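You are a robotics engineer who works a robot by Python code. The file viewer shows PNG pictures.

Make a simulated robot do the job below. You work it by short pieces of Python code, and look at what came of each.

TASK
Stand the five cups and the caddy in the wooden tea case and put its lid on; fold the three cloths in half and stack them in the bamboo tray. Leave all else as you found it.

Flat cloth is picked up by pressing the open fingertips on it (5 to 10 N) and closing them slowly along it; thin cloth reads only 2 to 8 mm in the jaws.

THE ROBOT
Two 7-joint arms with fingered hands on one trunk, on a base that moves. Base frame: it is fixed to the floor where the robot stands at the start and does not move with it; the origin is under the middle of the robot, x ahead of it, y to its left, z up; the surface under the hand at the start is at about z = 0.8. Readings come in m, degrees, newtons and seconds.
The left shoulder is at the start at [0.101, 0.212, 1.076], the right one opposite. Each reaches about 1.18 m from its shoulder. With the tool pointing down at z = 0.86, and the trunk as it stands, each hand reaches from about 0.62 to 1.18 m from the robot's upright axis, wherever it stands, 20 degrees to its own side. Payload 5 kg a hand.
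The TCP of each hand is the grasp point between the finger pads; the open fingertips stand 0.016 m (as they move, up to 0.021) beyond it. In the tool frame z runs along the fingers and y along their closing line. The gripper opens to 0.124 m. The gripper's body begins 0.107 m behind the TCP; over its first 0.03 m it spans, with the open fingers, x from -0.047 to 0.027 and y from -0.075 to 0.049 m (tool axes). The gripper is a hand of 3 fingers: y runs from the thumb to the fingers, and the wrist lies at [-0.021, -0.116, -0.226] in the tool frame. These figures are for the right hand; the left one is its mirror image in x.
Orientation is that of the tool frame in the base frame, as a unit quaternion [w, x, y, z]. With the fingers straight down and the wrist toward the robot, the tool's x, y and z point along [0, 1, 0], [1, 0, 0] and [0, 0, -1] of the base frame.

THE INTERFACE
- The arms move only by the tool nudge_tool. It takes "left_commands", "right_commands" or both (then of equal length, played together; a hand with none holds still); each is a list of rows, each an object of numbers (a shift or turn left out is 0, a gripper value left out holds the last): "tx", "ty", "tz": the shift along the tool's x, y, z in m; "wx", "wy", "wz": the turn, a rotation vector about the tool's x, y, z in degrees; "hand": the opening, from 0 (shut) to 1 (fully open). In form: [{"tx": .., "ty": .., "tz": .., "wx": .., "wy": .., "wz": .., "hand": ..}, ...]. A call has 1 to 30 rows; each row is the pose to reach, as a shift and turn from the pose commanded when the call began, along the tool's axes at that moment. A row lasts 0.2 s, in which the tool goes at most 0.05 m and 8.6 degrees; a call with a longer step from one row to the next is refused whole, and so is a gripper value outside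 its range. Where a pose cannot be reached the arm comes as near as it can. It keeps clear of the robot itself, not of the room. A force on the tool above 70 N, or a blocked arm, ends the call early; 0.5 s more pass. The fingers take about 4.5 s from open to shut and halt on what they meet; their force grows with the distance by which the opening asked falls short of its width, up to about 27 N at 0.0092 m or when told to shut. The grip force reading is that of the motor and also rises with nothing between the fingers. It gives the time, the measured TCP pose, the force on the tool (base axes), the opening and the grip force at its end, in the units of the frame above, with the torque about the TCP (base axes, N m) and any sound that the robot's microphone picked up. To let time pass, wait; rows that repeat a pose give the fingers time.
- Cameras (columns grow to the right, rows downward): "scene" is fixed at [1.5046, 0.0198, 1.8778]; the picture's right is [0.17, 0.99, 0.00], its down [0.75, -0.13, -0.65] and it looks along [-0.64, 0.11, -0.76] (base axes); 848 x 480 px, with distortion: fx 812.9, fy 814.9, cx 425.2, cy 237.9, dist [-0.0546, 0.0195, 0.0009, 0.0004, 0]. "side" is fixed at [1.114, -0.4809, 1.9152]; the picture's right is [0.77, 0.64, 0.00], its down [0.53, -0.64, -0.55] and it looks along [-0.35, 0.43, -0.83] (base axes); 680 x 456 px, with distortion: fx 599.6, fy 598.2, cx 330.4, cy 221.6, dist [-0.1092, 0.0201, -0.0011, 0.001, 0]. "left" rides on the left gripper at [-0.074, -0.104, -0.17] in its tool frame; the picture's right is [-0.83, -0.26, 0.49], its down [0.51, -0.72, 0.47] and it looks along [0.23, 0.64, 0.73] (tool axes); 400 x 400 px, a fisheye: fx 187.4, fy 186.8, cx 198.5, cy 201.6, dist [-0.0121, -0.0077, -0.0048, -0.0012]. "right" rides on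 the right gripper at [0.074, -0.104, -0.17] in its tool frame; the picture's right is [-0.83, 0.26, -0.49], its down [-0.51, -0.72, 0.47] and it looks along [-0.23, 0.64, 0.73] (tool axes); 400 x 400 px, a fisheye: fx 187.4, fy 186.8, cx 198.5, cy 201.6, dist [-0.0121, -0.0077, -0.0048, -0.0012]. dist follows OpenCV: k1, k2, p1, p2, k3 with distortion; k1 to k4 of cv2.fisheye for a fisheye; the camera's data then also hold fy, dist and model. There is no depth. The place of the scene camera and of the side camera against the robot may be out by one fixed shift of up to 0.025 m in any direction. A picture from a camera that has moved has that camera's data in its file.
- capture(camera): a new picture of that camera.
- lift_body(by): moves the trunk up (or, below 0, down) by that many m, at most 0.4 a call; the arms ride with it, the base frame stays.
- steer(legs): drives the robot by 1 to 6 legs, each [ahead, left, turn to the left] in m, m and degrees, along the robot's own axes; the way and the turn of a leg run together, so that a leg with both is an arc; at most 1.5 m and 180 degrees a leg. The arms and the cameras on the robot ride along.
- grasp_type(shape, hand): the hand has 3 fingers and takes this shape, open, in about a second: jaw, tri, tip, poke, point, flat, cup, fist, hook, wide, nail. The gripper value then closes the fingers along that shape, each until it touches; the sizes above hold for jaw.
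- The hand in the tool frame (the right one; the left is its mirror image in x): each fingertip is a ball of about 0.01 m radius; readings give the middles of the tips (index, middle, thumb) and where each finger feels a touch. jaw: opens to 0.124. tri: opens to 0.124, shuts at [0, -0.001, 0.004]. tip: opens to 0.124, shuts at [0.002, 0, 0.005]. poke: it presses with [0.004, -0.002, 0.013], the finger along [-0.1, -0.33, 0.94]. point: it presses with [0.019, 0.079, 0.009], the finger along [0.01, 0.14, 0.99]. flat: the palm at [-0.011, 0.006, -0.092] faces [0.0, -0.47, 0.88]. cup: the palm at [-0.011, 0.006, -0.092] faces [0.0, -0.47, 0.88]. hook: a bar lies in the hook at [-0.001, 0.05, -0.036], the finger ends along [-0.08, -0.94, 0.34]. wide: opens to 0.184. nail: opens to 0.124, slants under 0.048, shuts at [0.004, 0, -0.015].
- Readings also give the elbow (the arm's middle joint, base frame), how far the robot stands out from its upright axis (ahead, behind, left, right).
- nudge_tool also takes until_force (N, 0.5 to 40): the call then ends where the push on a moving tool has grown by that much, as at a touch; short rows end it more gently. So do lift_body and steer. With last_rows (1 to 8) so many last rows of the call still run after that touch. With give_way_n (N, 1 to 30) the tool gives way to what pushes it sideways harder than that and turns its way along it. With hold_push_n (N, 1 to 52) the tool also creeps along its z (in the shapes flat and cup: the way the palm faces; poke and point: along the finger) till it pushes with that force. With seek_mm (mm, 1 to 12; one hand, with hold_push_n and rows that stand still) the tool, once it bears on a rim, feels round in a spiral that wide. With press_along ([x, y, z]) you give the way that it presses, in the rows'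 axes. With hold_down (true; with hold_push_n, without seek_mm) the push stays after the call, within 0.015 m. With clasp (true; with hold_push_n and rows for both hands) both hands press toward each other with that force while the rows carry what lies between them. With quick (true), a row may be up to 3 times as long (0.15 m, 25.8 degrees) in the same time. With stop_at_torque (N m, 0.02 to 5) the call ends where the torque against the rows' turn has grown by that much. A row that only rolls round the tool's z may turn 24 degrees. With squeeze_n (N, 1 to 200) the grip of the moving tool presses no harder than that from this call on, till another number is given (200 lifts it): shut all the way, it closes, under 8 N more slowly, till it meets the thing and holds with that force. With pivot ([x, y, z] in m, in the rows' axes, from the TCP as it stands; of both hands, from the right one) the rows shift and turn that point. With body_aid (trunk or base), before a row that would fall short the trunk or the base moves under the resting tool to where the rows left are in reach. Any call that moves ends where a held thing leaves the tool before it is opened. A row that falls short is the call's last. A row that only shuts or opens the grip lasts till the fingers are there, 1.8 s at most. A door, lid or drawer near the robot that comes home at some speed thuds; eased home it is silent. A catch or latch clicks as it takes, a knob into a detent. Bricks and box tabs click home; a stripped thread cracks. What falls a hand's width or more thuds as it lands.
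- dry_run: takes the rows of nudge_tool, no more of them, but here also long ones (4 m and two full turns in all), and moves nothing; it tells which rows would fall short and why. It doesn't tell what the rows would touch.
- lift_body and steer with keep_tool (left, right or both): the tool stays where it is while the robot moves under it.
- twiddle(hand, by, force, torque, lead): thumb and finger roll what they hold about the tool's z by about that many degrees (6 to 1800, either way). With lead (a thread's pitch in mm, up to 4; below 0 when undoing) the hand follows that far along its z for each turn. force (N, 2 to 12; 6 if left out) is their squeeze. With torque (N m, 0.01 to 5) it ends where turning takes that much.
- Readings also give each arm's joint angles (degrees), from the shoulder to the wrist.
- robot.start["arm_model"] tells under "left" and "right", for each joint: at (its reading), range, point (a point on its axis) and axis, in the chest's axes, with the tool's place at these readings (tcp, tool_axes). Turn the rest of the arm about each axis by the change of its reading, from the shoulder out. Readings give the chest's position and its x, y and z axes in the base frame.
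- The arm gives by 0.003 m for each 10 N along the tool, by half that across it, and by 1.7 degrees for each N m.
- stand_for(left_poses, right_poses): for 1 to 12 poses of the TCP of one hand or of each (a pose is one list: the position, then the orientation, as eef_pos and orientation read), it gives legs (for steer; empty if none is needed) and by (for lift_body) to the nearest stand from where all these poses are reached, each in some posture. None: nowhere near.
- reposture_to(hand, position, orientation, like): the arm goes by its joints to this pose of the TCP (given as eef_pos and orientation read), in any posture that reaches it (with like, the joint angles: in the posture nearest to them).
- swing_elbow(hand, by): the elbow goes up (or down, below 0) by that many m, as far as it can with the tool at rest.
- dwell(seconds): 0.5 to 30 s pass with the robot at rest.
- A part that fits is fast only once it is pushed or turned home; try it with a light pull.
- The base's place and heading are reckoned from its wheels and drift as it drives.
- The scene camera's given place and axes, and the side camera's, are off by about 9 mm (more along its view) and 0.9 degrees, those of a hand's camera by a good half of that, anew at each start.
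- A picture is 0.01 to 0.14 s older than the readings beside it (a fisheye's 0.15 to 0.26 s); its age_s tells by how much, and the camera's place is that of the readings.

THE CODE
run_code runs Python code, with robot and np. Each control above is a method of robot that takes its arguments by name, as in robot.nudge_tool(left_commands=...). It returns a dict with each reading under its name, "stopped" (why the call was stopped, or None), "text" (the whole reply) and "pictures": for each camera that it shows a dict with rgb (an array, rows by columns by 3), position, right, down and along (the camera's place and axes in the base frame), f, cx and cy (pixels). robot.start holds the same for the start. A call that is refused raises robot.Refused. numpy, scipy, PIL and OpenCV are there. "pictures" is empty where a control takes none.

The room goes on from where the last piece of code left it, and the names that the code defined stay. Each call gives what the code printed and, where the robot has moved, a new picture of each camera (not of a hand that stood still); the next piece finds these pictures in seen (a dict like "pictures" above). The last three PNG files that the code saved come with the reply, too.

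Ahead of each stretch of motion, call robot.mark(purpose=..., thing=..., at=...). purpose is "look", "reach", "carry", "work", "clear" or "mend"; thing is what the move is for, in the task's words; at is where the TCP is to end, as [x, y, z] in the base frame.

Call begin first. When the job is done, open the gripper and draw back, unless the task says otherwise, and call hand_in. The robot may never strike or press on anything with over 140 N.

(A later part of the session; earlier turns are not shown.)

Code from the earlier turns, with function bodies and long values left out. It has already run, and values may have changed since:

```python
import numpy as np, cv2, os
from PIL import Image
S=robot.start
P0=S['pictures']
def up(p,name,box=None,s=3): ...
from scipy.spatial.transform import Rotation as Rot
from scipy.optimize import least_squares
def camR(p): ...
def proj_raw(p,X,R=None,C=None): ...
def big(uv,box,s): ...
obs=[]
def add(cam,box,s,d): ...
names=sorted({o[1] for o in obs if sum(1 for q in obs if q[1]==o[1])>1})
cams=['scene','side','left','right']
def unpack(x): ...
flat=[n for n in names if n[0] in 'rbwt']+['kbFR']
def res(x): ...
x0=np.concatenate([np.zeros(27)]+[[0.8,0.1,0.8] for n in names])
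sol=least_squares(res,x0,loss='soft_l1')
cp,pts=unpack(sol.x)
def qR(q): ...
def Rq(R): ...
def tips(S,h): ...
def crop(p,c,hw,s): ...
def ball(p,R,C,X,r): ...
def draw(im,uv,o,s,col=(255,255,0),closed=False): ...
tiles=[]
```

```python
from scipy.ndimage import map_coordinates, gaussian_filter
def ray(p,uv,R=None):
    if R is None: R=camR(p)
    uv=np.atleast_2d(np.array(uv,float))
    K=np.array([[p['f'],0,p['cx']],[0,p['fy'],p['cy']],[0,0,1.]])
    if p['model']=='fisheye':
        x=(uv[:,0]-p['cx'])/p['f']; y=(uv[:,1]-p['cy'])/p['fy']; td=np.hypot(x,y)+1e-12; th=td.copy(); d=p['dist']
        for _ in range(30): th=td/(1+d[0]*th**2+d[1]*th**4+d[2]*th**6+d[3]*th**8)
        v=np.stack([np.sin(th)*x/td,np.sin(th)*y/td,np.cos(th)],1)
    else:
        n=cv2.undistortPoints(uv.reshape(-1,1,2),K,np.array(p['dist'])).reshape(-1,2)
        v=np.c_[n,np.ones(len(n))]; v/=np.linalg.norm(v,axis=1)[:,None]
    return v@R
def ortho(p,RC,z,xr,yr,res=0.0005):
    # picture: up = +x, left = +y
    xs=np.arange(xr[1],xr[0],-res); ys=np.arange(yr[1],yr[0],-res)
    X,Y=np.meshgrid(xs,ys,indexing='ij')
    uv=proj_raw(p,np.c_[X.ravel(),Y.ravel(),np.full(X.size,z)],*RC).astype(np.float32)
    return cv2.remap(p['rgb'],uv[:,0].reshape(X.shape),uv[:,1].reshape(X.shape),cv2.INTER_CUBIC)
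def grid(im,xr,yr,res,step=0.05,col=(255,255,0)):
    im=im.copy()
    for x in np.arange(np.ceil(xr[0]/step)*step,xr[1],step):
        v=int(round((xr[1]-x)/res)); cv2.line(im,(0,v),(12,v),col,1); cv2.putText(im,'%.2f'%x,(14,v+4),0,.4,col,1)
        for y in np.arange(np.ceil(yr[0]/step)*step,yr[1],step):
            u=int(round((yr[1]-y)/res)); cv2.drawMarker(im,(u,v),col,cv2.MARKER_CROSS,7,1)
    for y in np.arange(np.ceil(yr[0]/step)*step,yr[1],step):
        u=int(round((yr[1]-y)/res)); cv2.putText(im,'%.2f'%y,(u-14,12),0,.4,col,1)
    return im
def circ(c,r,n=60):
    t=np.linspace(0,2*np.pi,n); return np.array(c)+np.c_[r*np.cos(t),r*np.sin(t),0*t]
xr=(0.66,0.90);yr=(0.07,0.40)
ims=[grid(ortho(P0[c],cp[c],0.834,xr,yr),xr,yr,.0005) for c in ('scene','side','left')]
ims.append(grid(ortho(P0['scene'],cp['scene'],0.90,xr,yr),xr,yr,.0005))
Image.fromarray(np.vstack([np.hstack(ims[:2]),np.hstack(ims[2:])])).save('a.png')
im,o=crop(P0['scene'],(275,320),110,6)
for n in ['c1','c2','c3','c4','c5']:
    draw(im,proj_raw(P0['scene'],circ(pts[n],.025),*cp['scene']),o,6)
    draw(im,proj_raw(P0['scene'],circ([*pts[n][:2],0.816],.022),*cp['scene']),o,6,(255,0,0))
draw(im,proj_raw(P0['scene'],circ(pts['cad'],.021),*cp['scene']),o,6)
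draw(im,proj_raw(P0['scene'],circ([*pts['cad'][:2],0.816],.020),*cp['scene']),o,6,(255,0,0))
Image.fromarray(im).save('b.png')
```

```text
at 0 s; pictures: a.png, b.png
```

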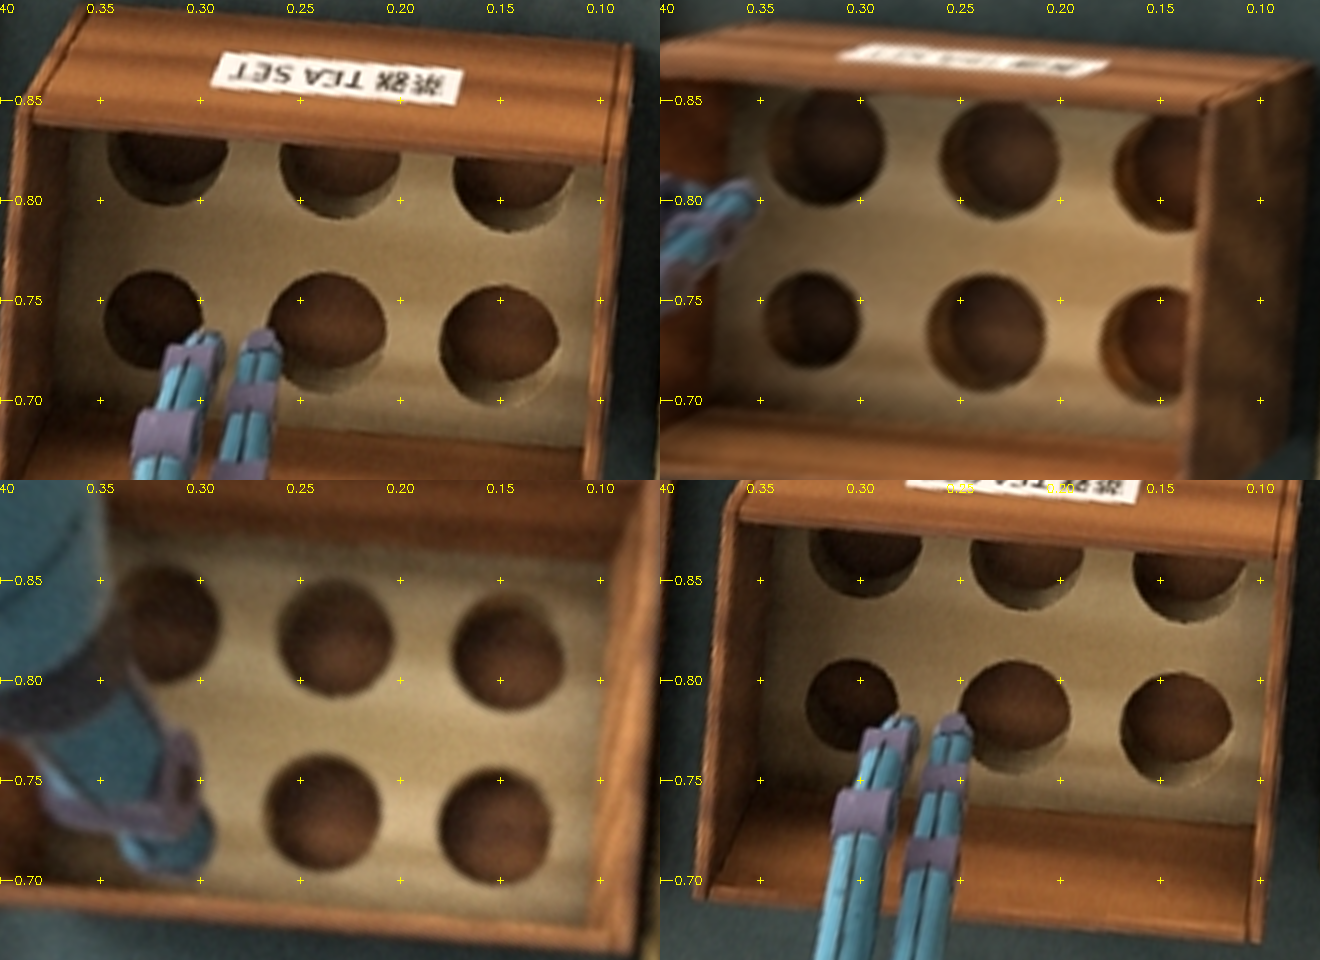

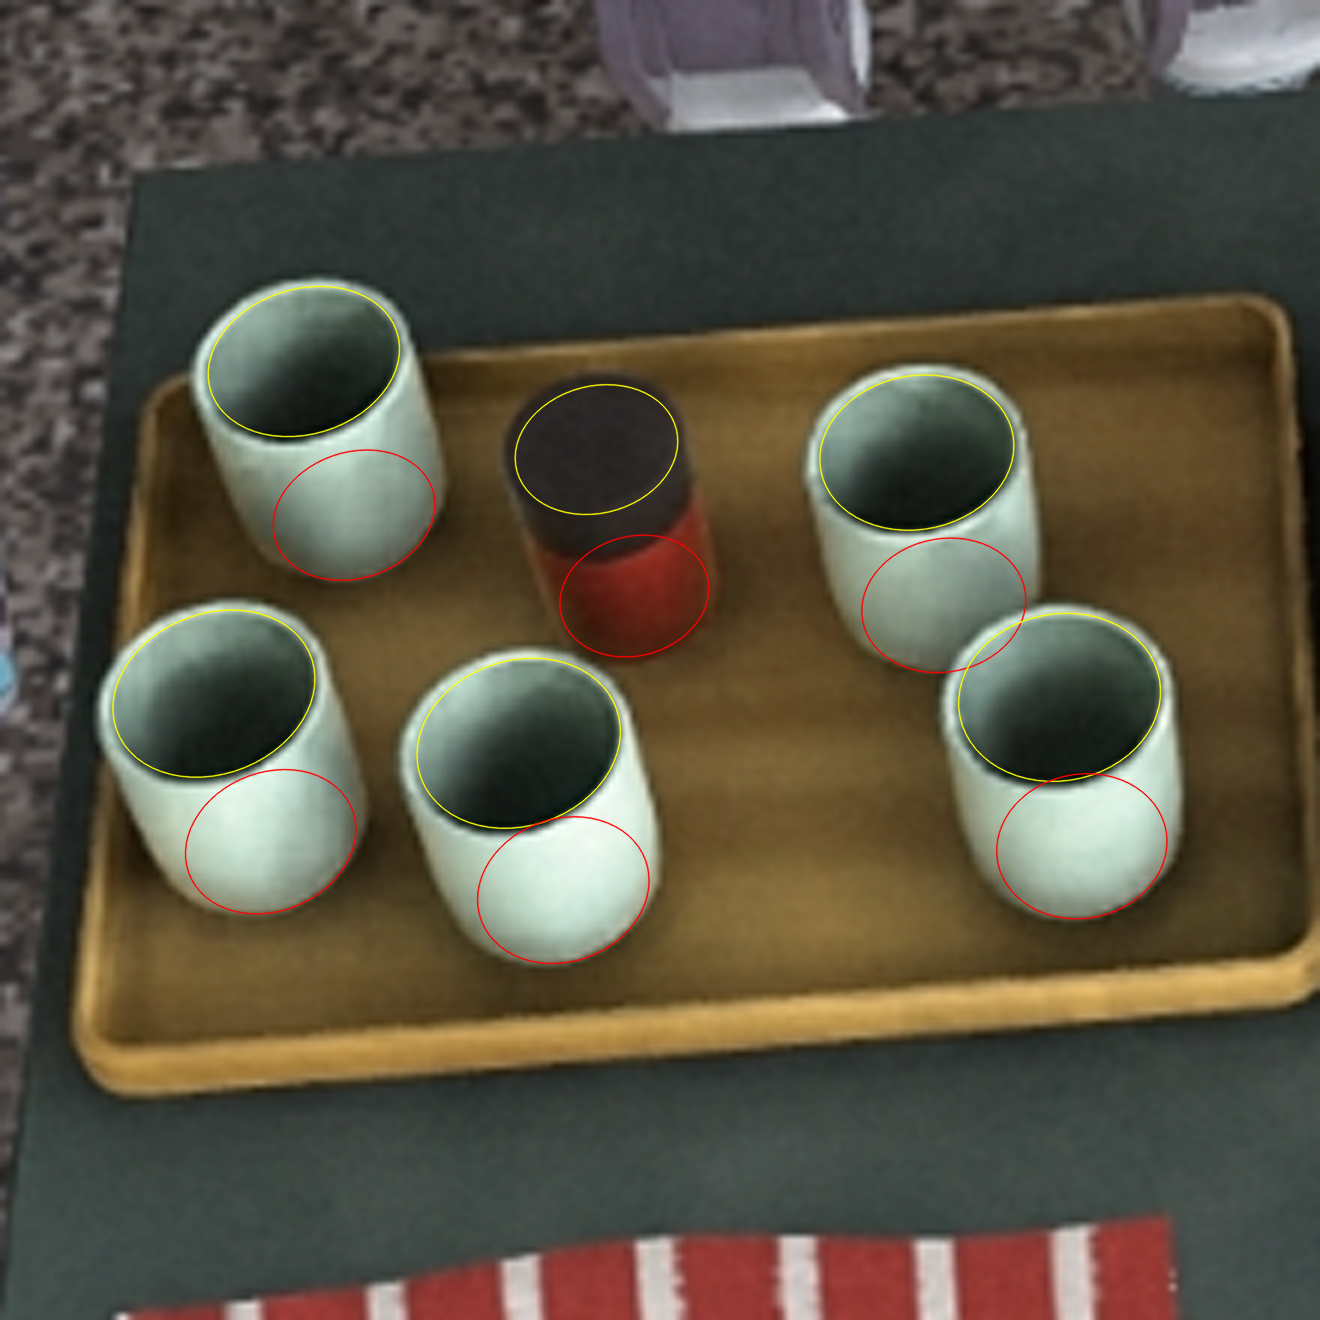

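```python
Rdown=np.array([[0,1,0],[1,0,0],[0,0,-1.]]).T
def RY(yaw,pitch=0,roll=0):
    # yaw about base z; pitch>0 : fingers point further along the closing line (+tool y)
    return Rot.from_euler('z',yaw,degrees=True).as_matrix()@Rot.from_euler('y',-pitch,degrees=True).as_matrix()@Rot.from_euler('x',roll,degrees=True).as_matrix()@Rdown
ST=dict(S)
def pose(h): return np.array(ST[h+'_eef_pos'],float),qR(ST[h+'_orientation'])
def row(h,p,R,g=None,base=None):
    p0,R0=base if base is not None else pose(h)
    t=R0.T@(np.array(p)-p0); w=np.degrees(Rot.from_matrix(R0.T@R).as_rotvec())
    d=dict(tx=t[0],ty=t[1],tz=t[2],wx=w[0],wy=w[1],wz=w[2])
    if g is not None: d['hand']=float(np.clip(g,0,1))
    return {k:round(float(v),5) for k,v in d.items()}
def dry(h,poses):
    r=robot.dry_run(**{h+'_commands':[row(h,p,R) for p,R in poses]}); return r
H=dict(NR=(0.7275,0.1513),NM=(0.7336,0.2375),NL=(0.740,0.3236),FR=(0.8145,0.1448),FM=(0.8208,0.2309),FL=(0.827,0.3176))
for h,n,y in [('right','FR',131),('right','FR',51),('right','FM',86),('right','FM',65),('right','FL',-59),('right','NR',41),('right','NM',60),('right','NL',25),('left','FL',-139),('left','FL',-59),('left','FM',-94)]:
    r=dry(h,[([*H[n],0.98],RY(y/2)),([*H[n],0.98],RY(y)),([*H[n],0.88],RY(y))])
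    print(h,n,y,r['text'][:600])
print(r.keys())
```

```text
right FR 131 right hand would fall short: row 1, 2, 3 (row 1: joint 7 at its end (1 is at the shoulder); short by 0.05 m and 8.0 degrees; another posture of the arm reaches the last pose; with body_aid the robot looks for a place from which the rows are in reach)
right fingertips at the last pose, as now bent (base frame): [[0.761, 0.192, 0.876], [0.779, 0.21, 0.875], [0.862, 0.09, 0.878]]
right FR 51 every row is in reach
right fingertips at the last pose, as now bent (base frame): [[0.852, 0.206, 0.876], [0.872, 0.191, 0.875], [0.769, 0.089, 0.878]]
right FM 86 right hand would fall short: row 2, 3 (row 2: joint 7 at its end (1 is at the shoulder); short by 0.0 m and 27.0 degrees; another posture of the arm reaches the last pose; with body_aid the robot looks for a place from which the rows are in reach)
right fingertips at the last pose, as now bent (base frame): [[0.816, 0.302, 0.876], [0.841, 0.301, 0.875], [0.815, 0.159, 0.878]]
right FM 65 right hand would fall short: row 1, 2, 3 (row 1: the arm would meet the other arm; short by 0.012 m and 1.0 degrees; another posture of the arm reaches the last pose; with body_aid the robot looks for a place from which the rows are in reach)
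right fingertips at the last pose, as now bent (base frame): [[0.842, 0.299, 0.876], [0.865, 0.289, 0.875], [0.79, 0.165, 0.878]]
right FL -59 right hand would fall short: row 1, 2, 3 (row 1: the arm would meet the other arm; short by 0.225 m and 12.0 degrees; no clear posture reaches the last pose from here; it does with the base 0.1 m ahead and 0.0 to the left and the trunk moved by 0.15; with body_aid the robot looks for a place from which the rows are in reach)
right fingertips at the last pose, as now bent (base frame): [[0.871, 0.261, 0.876], [0.85, 0.248, 0.875], [0.789, 0.379, 0.878]]
right NR 41 every row is in reach
right fingertips at the last pose, as now bent (base frame): [[0.775, 0.205, 0.876], [0.792, 0.186, 0.875], [0.673, 0.104, 0.878]]
right NM 60 right hand would fall short: row 1, 2, 3 (row 1: the arm would meet the other arm; short by 0.065 m and 4.0 degrees; another posture of the arm reaches the last pose; with body_aid the robot looks for a place from which the rows are in reach)
right fingertips at the last pose, as now bent (base frame): [[0.761, 0.303, 0.876], [0.783, 0.292, 0.875], [0.697, 0.175, 0.878]]
right NL 25 right hand would fall short: row 1, 2, 3 (row 1: the arm would meet the other arm; short by 0.174 m and 4.0 degrees; the last pose is in reach with the trunk moved by 0.1 m; with body_aid the robot looks for a place from which the rows are in reach)
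right fingertips at the last pose, as now bent (base frame): [[0.8, 0.362, 0.876], [0.812, 0.339, 0.875], [0.674, 0.293, 0.878]]
left FL -139 every row is in reach
left fingertips at the last pose, as now bent (base frame): [[0.767, 0.278, 0.876], [0.784, 0.259, 0.875], [0.881, 0.365, 0.878]]
left FL -59 every row is in reach
left fingertips at the last pose, as now bent (base frame): [[0.856, 0.252, 0.876], [0.877, 0.265, 0.875], [0.79, 0.379, 0.878]]
left FM -94 every row is in reach
left fingertips at the last pose, as now bent (base frame): [[0.807, 0.161, 0.876], [0.832, 0.159, 0.875], [0.826, 0.303, 0.878]]
dict_keys(['stopped', 'text', 'every row is in reach', 'left fingertips at the last pose, as now bent (base frame)', 'pictures'])
at 0 s; pictures: scene, side
```

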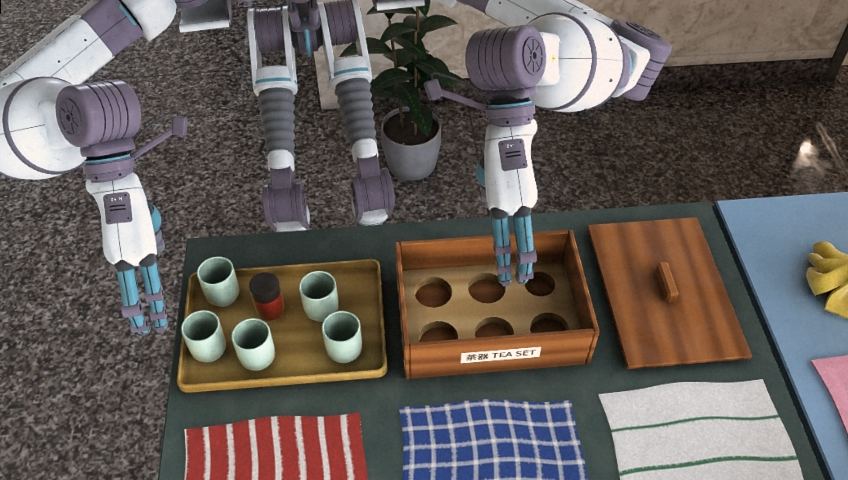

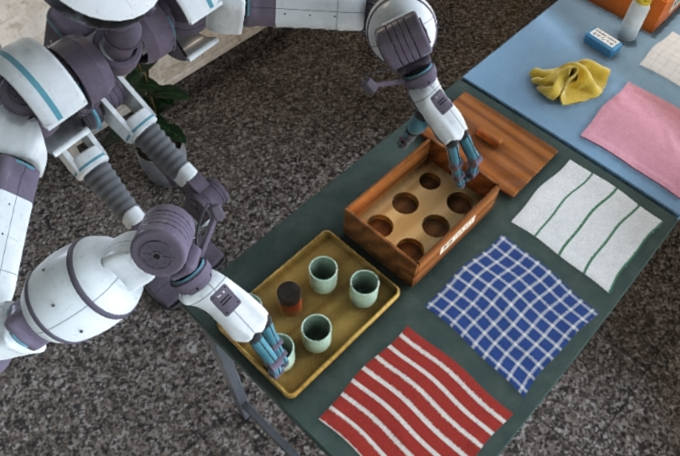

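```python
from scipy.spatial.transform import Slerp
def dense(h,wps,blend=0.04,start=None):
    """wps: list of (pos,R or None). returns dense positions and rotations with rounded corners"""
    p0,R0=start if start is not None else pose(h)
    Ps=[np.array(p0,float)]+[np.array(w[0],float) for w in wps]
    Rs=[R0]+[w[1] for w in wps]
    L=np.array([max(np.linalg.norm(Ps[i+1]-Ps[i]),1e-4) for i in range(len(wps))]); s=np.r_[0,np.cumsum(L)]
    ki=[i for i,R in enumerate(Rs) if R is not None]
    ks=[s[i] for i in ki]; kr=[Rs[i] for i in ki]
    if ki[-1]!=len(Rs)-1: ks.append(s[-1]); kr.append(kr[-1])
    u=np.linspace(0,s[-1],600)
    P=np.stack([np.interp(u,s,[p[k] for p in Ps]) for k in range(3)],1)
    for i in range(1,len(Ps)-1):
        b=min(blend,L[i-1]*0.5,L[i]*0.5)
        a=Ps[i]+(Ps[i-1]-Ps[i])/L[i-1]*b; c=Ps[i]+(Ps[i+1]-Ps[i])/L[i]*b
        m=np.abs(u-s[i])<b; t=((u[m]-s[i])/b+1)[:,None]/2
        P[m]=(1-t)**2*a+2*t*(1-t)*Ps[i]+t*t*c
    Rr=Slerp(ks,Rot.from_matrix(np.array(kr)))(np.clip(u,ks[0],ks[-1]))
    return P,Rr
def cost(P,Rr,v,w):
    d=np.linalg.norm(np.diff(P,axis=0),axis=1)/v
    a=np.degrees((Rr[:-1].inv()*Rr[1:]).magnitude())/w
    return np.r_[0,np.cumsum(np.maximum(d,a)+1e-9)]
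def prof(N,ramp=2.5):
    t=np.arange(N)+.5; v=np.minimum(1,np.minimum(t,N-t)/ramp*1.0+0.1); return np.cumsum(v)/v.sum(),v.sum()
def plan(spec,v=0.04,w=7.5,blend=0.04,N=None,ramp=2.5):
    """spec: {hand:(wps,opening in m or None)}"""
    D={h:dense(h,sp[0],blend) for h,sp in spec.items()}
    C={h:cost(*D[h],v,w) for h in D}
    T=max(c[-1] for c in C.values())
    if N is None:
        N=1
        while prof(N,ramp)[1]<T: N+=1
    f,_=prof(N,ramp); out={}
    for h,(P,Rr) in D.items():
        idx=np.interp(f*C[h][-1],C[h],np.arange(len(P)))
        sl=Slerp(np.arange(len(P)),Rr)(np.clip(idx,0,len(P)-1)).as_matrix()
        g=spec[h][1]
        out[h+'_commands']=[row(h,[np.interp(i,np.arange(len(P)),P[:,k]) for k in range(3)],sl[j],None if g is None else g/0.124) for j,i in enumerate(idx)]
    return out
LOG=[]
def upd(r,show=True):
    for k,v in r.items():
        if k not in('pictures','text'): ST[k]=v
    LOG.append(r)
    if show:
        print('t',r.get('t'),'stopped:',r.get('stopped'))
        for h in('left','right'):
            if h+'_eef_pos' in r:
                R=qR(r[h+'_orientation'])
                print(' ',h,r[h+'_eef_pos'],'yaw %.1f'%np.degrees(np.arctan2(R[1,1],R[0,1])),'z',np.round(R[:,2],3),'F',r[h+'_force'],'w',r[h+'_grip_width'],'gf',r[h+'_grasp_force'])
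        ex={k:v for k,v in r.items() if k not in S and k!='pictures'}
        if ex: print('  ',ex)
    return r
def go(spec,v=0.04,w=7.5,blend=0.04,N=None,ramp=2.5,show=True,**kw):
    c=plan(spec,v,w,blend,N,ramp)
    return upd(robot.nudge_tool(**c,**kw),show)
CU={n:pts[n].copy() for n in ['c1','c2','c3','c4','c5','cad']}
def xy(p,z): return [p[0],p[1],z]
tests=[('left',[(xy(CU['c5'],.96),RY(-75)),(xy(CU['c5'],.876),RY(-75)),(xy(CU['c5'],.99),RY(-75)),(xy(H['FL'],.99),RY(-139)),(xy(H['FL'],.879),RY(-139)),(xy(H['FL'],.96),RY(-139))]),
('left',[(xy(CU['c4'],.96),RY(-75)),(xy(CU['c4'],.876),RY(-75)),(xy(CU['c4'],.99),RY(-75)),(xy(H['FM'],.99),RY(-80)),(xy(H['FM'],.879),RY(-80)),([.774,.528,.95],RY(-94)),([.774,.528,.835],RY(-94))]),
('right',[(xy(CU['c1'],.96),RY(0)),(xy(CU['c1'],.876),RY(0))]),('right',[(xy(CU['c1'],.96),RY(-20)),(xy(CU['c1'],.876),RY(-20))]),('right',[(xy(CU['c1'],.96),RY(20)),(xy(CU['c1'],.876),RY(20))]),
('right',[(xy(CU['c3'],.96),RY(20)),(xy(CU['c3'],.876),RY(20))]),
('right',[(xy(CU['cad'],.96),RY(20)),(xy(CU['cad'],.876),RY(20))]),
]
for h,ps in tests: print(h,dry(h,ps)['text'][:330].split('\n')[0])
c=plan({'left':([([.80,.06,.985],None),(xy(CU['c5'],.925),RY(-75))],0.078)},blend=.06)
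print(len(c['left_commands']),c['left_commands'][:2],c['left_commands'][-1])
```

```text
left every row is in reach
left every row is in reach
right every row is in reach
right every row is in reach
right every row is in reach
right every row is in reach
right every row is in reach
13 [{'tx': -0.00717, 'ty': 0.00066, 'tz': 0.00093, 'wx': 0.0071, 'wy': -0.00246, 'wz': 2.04987, 'hand': 0.62903}, {'tx': -0.0239, 'ty': 0.00221, 'tz': 0.00308, 'wx': 0.02368, 'wy': -0.00818, 'wz': 6.8329, 'hand': 0.62903}] {'tx': -0.23928, 'ty': 0.01872, 'tz': 0.08312, 'wx': 0.2605, 'wy': -0.09003, 'wz': 75.16195, 'hand': 0.62903}
at 0 s; pictures: scene, side
```

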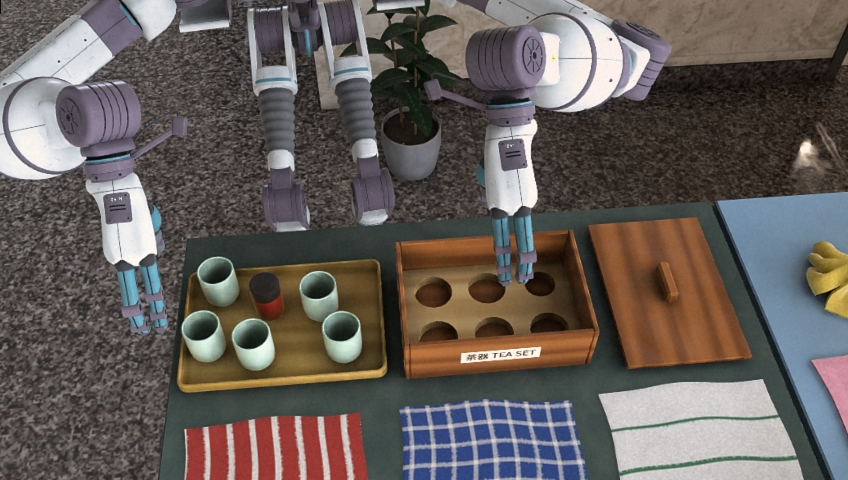

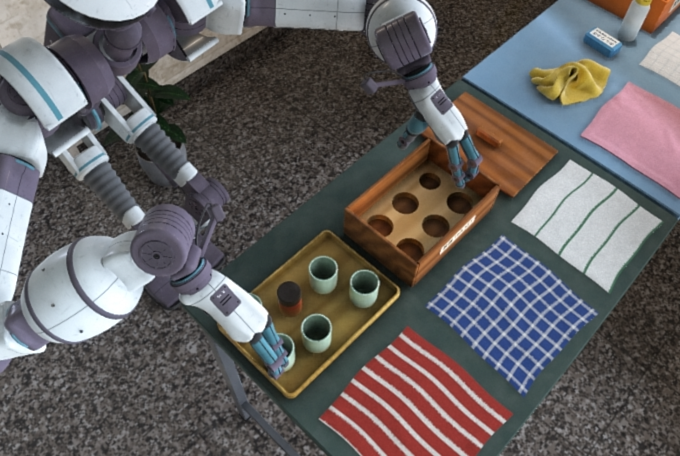

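```python
def tcp_for(h,c,z,R,off=None):
    if off is None: off=[0.002 if h=='left' else -0.002,0.001,0]
    p=np.array([c[0],c[1],z])-R@np.array(off); return p
R=RY(-75); g=tcp_for('left',CU['c5'],0.876,R)
robot.mark(purpose='reach',thing='cup',at=g.tolist())
r=go({'left':([([.80,.03,.975],None),(xy(g,.92),R)],0.078)},blend=.06)
print(r['text'])
```

```text
t 3.1 stopped: None
  left [0.8005, -0.0001, 0.9202] yaw -75.1 z [ 0.001 -0.004 -1.   ] F [-0.1, 0.2, -0.3] w 0.0789 gf 0.0
  right [0.7491, -0.258, 0.9708] yaw 0.2 z [ 0.008  0.003 -1.   ] F [0.0, 0.1, 0.1] w 0.1237 gf 0.1
   {"left joints allow a turn about the tool's z of": [140.0, -210.0]}
t: 3.1
left_eef_pos: [0.8005, -0.0001, 0.9202]
left_orientation: [0.002, 0.991, 0.13, 0.0]
left_force: [-0.1, 0.2, -0.3]
left_torque: [-0.05, -0.02, 0.01]
left_grip_width: 0.0789
left_grasp_force: 0.0
left_shape: jaw
left_fingertips: [[-0.0075, 0.0487, 0.0045], [0.0143, 0.0494, 0.0049], [-0.0006, -0.0499, 0.0036]]
left_joint angles: [106.8, 27.6, -51.4, 90.4, 84.3, -83.1, -20.5]
left_elbow: [0.5191, 0.409, 0.9502]
right_eef_pos: [0.7491, -0.258, 0.9708]
right_orientation: [0.002, 0.706, 0.708, 0.004]
right_force: [0.0, 0.1, 0.1]
right_torque: [-0.01, 0.01, 0.0]
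right_grip_width: 0.1237
right_grasp_force: 0.1
right_shape: jaw
right_fingertips: [[0.0087, 0.0701, 0.0042], [-0.0158, 0.0719, 0.005], [-0.0001, -0.0723, 0.0023]]
right_joint angles: [103.0, 53.6, -44.2, 116.2, -122.0, 95.4, -133.2]
right_elbow: [0.3899, -0.582, 0.9791]
left joints allow a turn about the tool's z of: [140.0, -210.0]
trunk travel left (down, up): [-0.265, 0.299]
robot x, y, heading: [-0.0029, 0.0012, 0.0]
stands out: [0.85, 0.3, 0.5, 0.68]
chest position: [0.0848, -0.0001, 1.089]
chest axes: [[0.8027, 0.0001, -0.5964], [0.0, 1.0, 0.0], [0.5964, 0.0, 0.8027]]
at 3 s; pictures: scene, left, side
```

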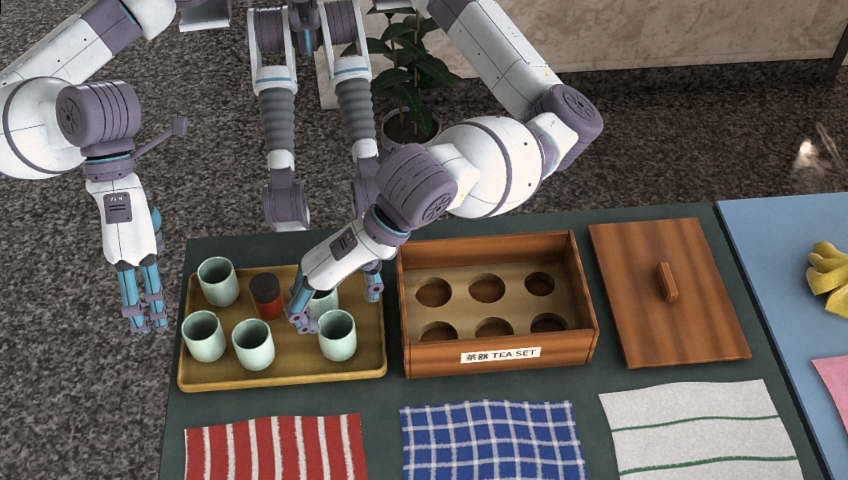

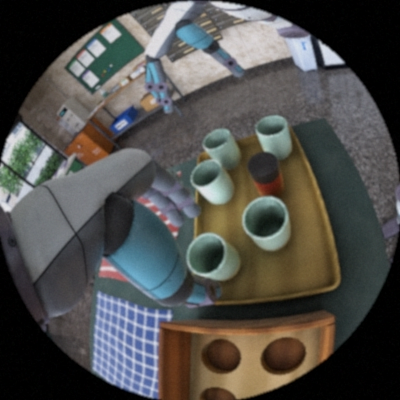

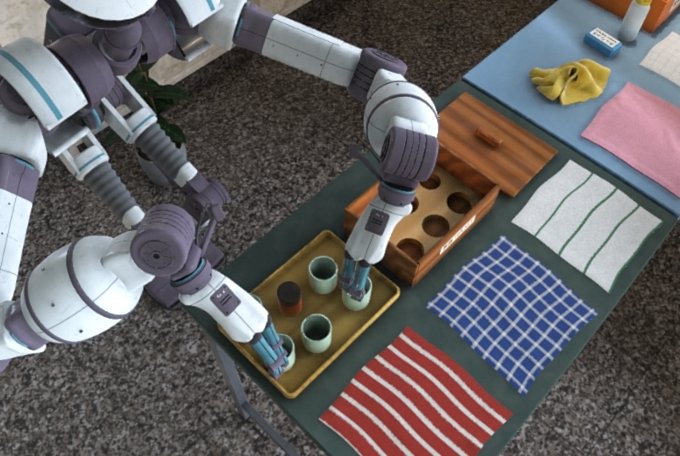

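```python
P1=dict(seen)
def overlay(p,RC,c,hw,s,tipsw=(),circles=()):
    im,o=crop(p,c,hw,s)
    for X in tipsw: draw(im,ball(p,*RC,X,.01),o,s)
    for cc,rr in circles: draw(im,proj_raw(p,circ(cc,rr),*RC),o,s,(255,0,0))
    return im
T=tips(ST,'left')
a=overlay(P0['scene'],cp['scene'],(335,310),60,6,(),[(CU['c5'],.028)])
b=overlay(P1['scene'],cp['scene'],(335,310),60,6,T,[(CU['c5'],.028)])
c=overlay(P0['side'],cp['side'],(355,275),60,6,(),[(CU['c5'],.028)])
d=overlay(P1['side'],cp['side'],(355,275),60,6,T,[(CU['c5'],.028)])
Image.fromarray(np.vstack([np.hstack([a,b]),np.hstack([c,d])])).save('a.png')
p=P1['left']
Image.fromarray(overlay(p,(camR(p),p['position']),(230,250),150,4,T,[(CU[n],.028) for n in CU]+[(xy(H[n],.834),.03) for n in H])).save('b.png')
```

```text
at 3 s; pictures: a.png, b.png
```

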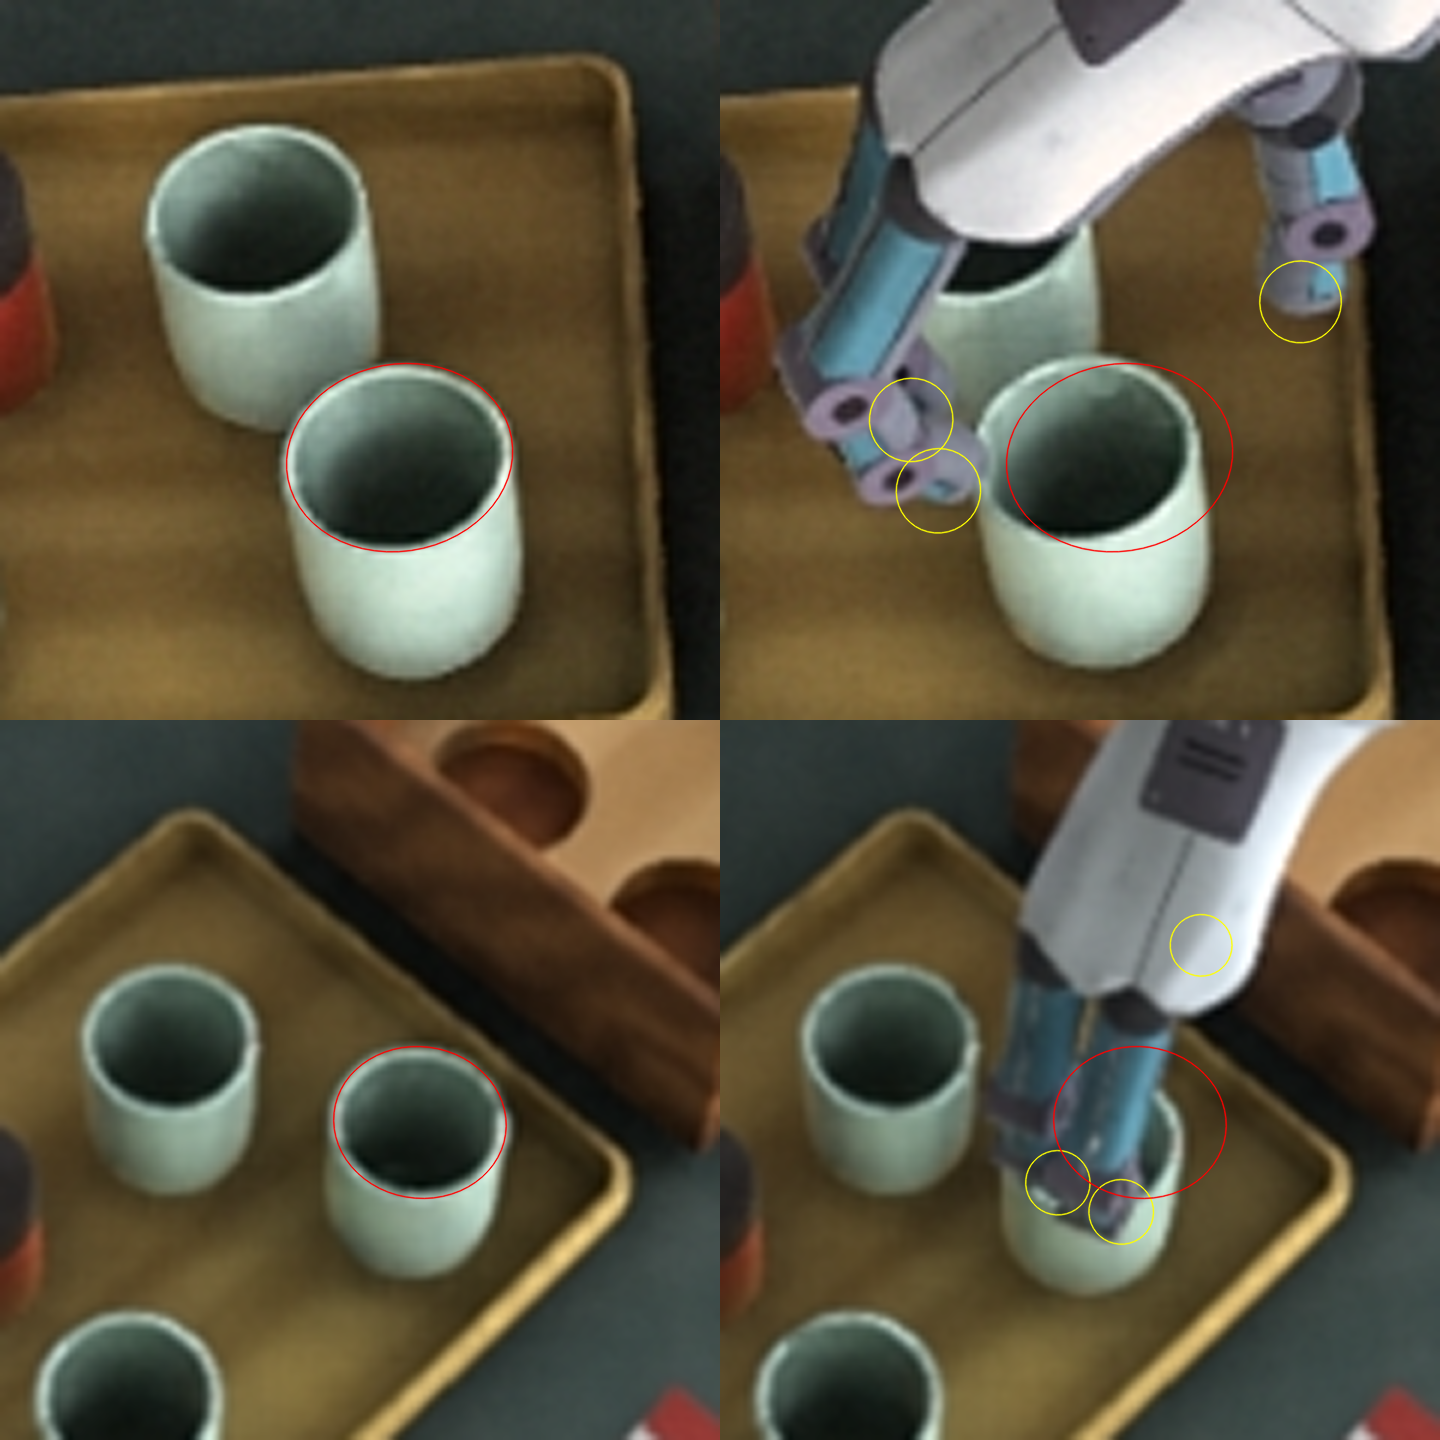

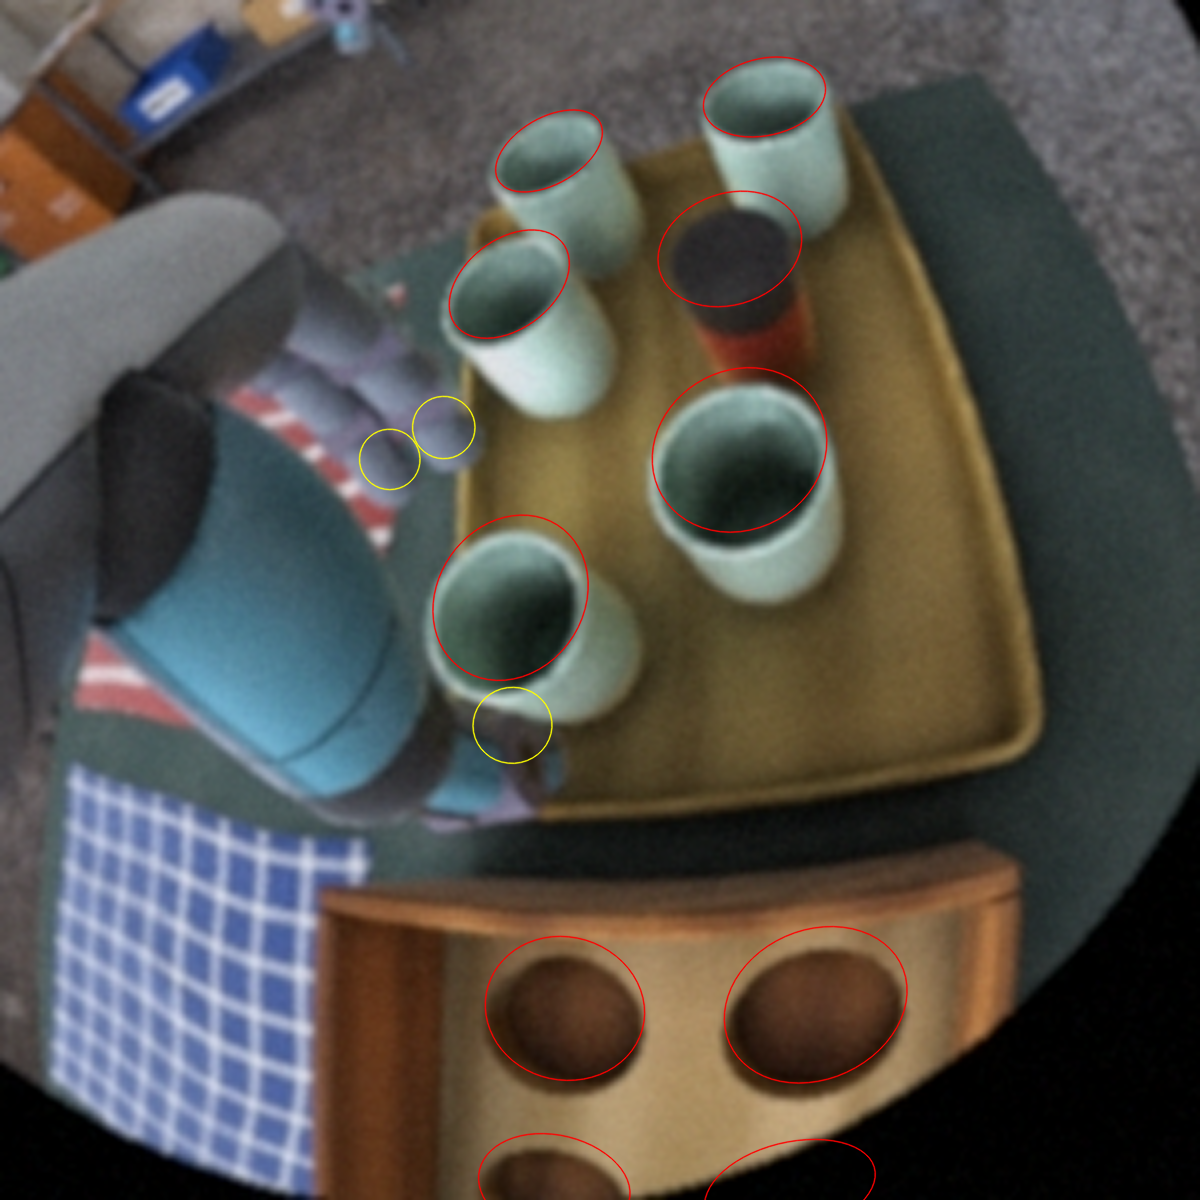

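```python
def cap(c):
    r=robot.capture(camera=c); return r['pictures'][c]
P2={c:cap(c) for c in ('scene','side','left','right')}
for c in P2: print(c,P2[c]['age_s'],P1.get(c,{}).get('age_s'))
b=overlay(P2['scene'],cp['scene'],(335,310),60,6,T,[(CU['c5'],.028)])
d=overlay(P2['side'],cp['side'],(355,275),60,6,T,[(CU['c5'],.028)])
Image.fromarray(np.hstack([b,d])).save('a.png')
p=P2['left']
Image.fromarray(overlay(p,(camR(p),p['position']),(230,250),150,4,T,[(CU[n],.028) for n in CU]+[(xy(H[n],.834),.03) for n in H])).save('b.png')
p=P2['right']
Image.fromarray(overlay(p,cp['right'],(90,170),90,6,T,[(CU[n],.028) for n in CU])).save('c.png')
```

```text
scene 0.122 0.122
side 0.096 0.096
left 0.196 0.196
right 0.236 0.236
at 3 s; pictures: a.png, b.png, c.png
```

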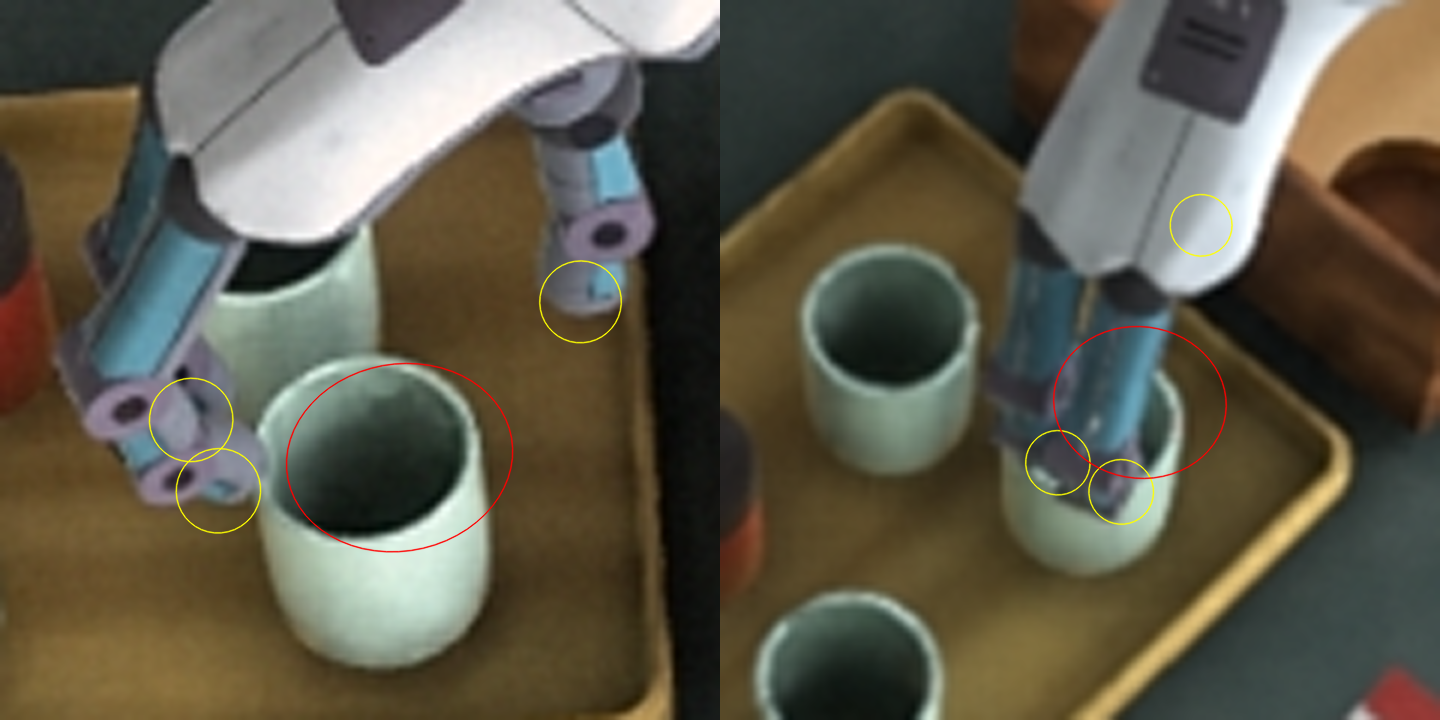

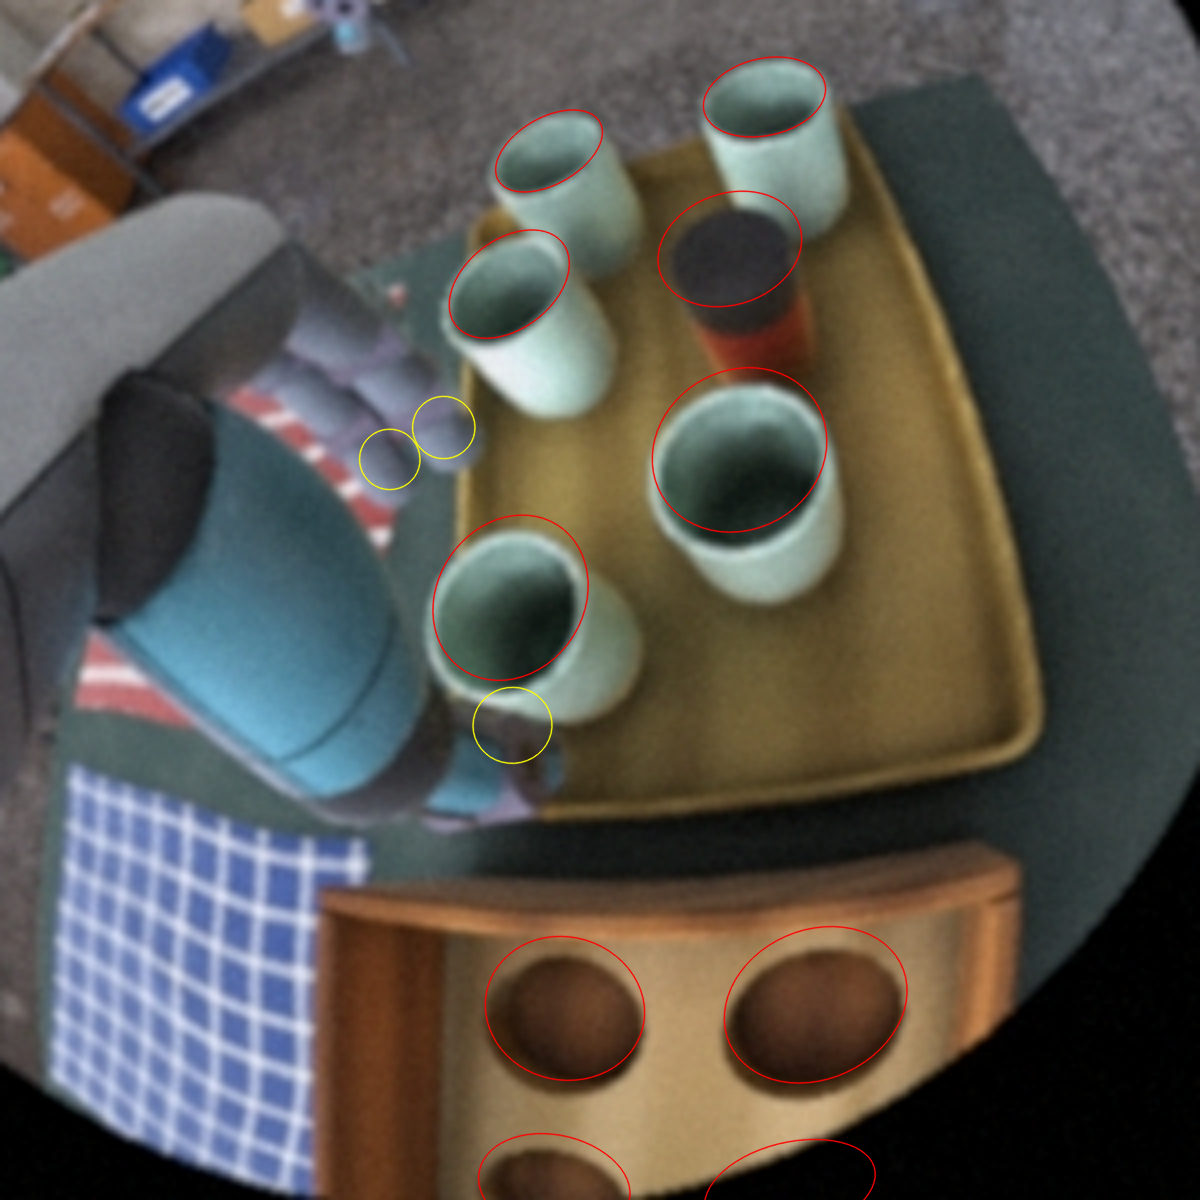

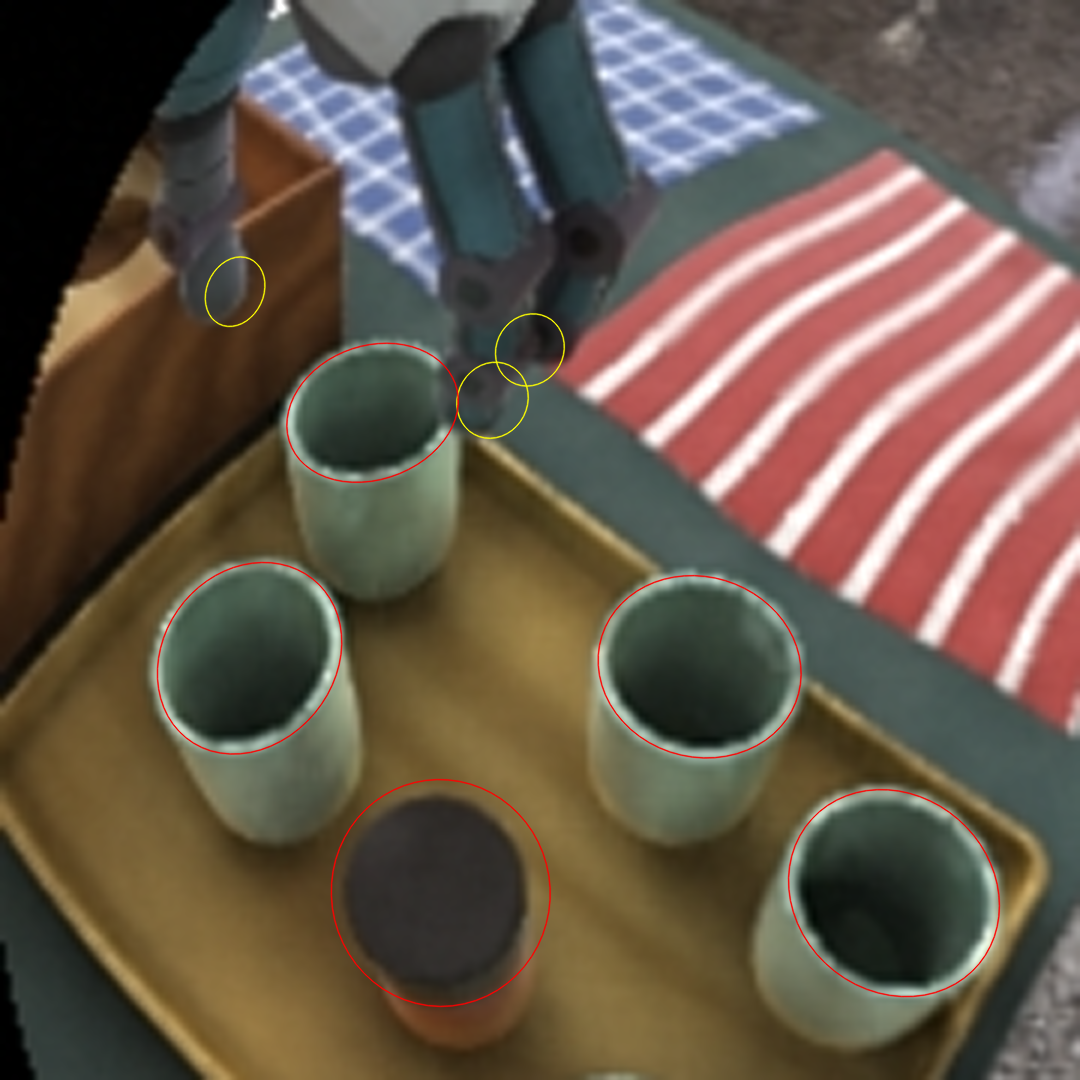

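```python
tl=[]
for c,cc in (('scene',(340,335)),('side',(362,288))):
    a,o=crop(P0[c],cc,40,6); b,o=crop(P2[c],cc,40,6)
    tl.append(np.hstack([a,b,np.clip(np.abs(a.astype(int)-b)*3,0,255).astype(np.uint8)]))
Image.fromarray(np.vstack(tl)).save('a.png')
for P in (P0,P2):
    print(P['scene']['rgb'][350,315:370,1])
for P in (P0,P2):
    print(P['side']['rgb'][298,340:385,1])
```

```text
[ 71  70  71  69  66  64  67  66  63  58  57  87 126 140 151 163 169 175
 176 184 194 203 209 212 217 223 226 229 231 231 230 232 231 230 229 226
 223 223 220 215 208 199 187 177 157 127  71  40  43  47  50  49  50  51
  56]
[ 64  65  63  61  57  57  85 115 134 143 151 158 167 171 176 183 191 200
 204 206 211 213 213 217 220 219 225 229 226 225 224 225 223 219 210 203
 193 182 166 144  80  37  44  47  48  52  55  57  59  61  63  63  64  63
  61]
[ 73  72  72  72  69  65  62  59  56  61  80  94 100 105 115 125 132 139
 144 148 153 156 160 161 165 167 170 172 174 179 186 192 198 200 207 198
 139  70  55  58  58  57  57  54  53]
[ 58  64  90  99 102 104 108 115 124 128 121  98  81  68  64  62  78  92
 102 101  90  93 117 190 212 216 217 218 219 187  95  64  71  75  78  77
  75  74  75  74  74  74  74  71  67]
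at 3 s; pictures: a.png
```

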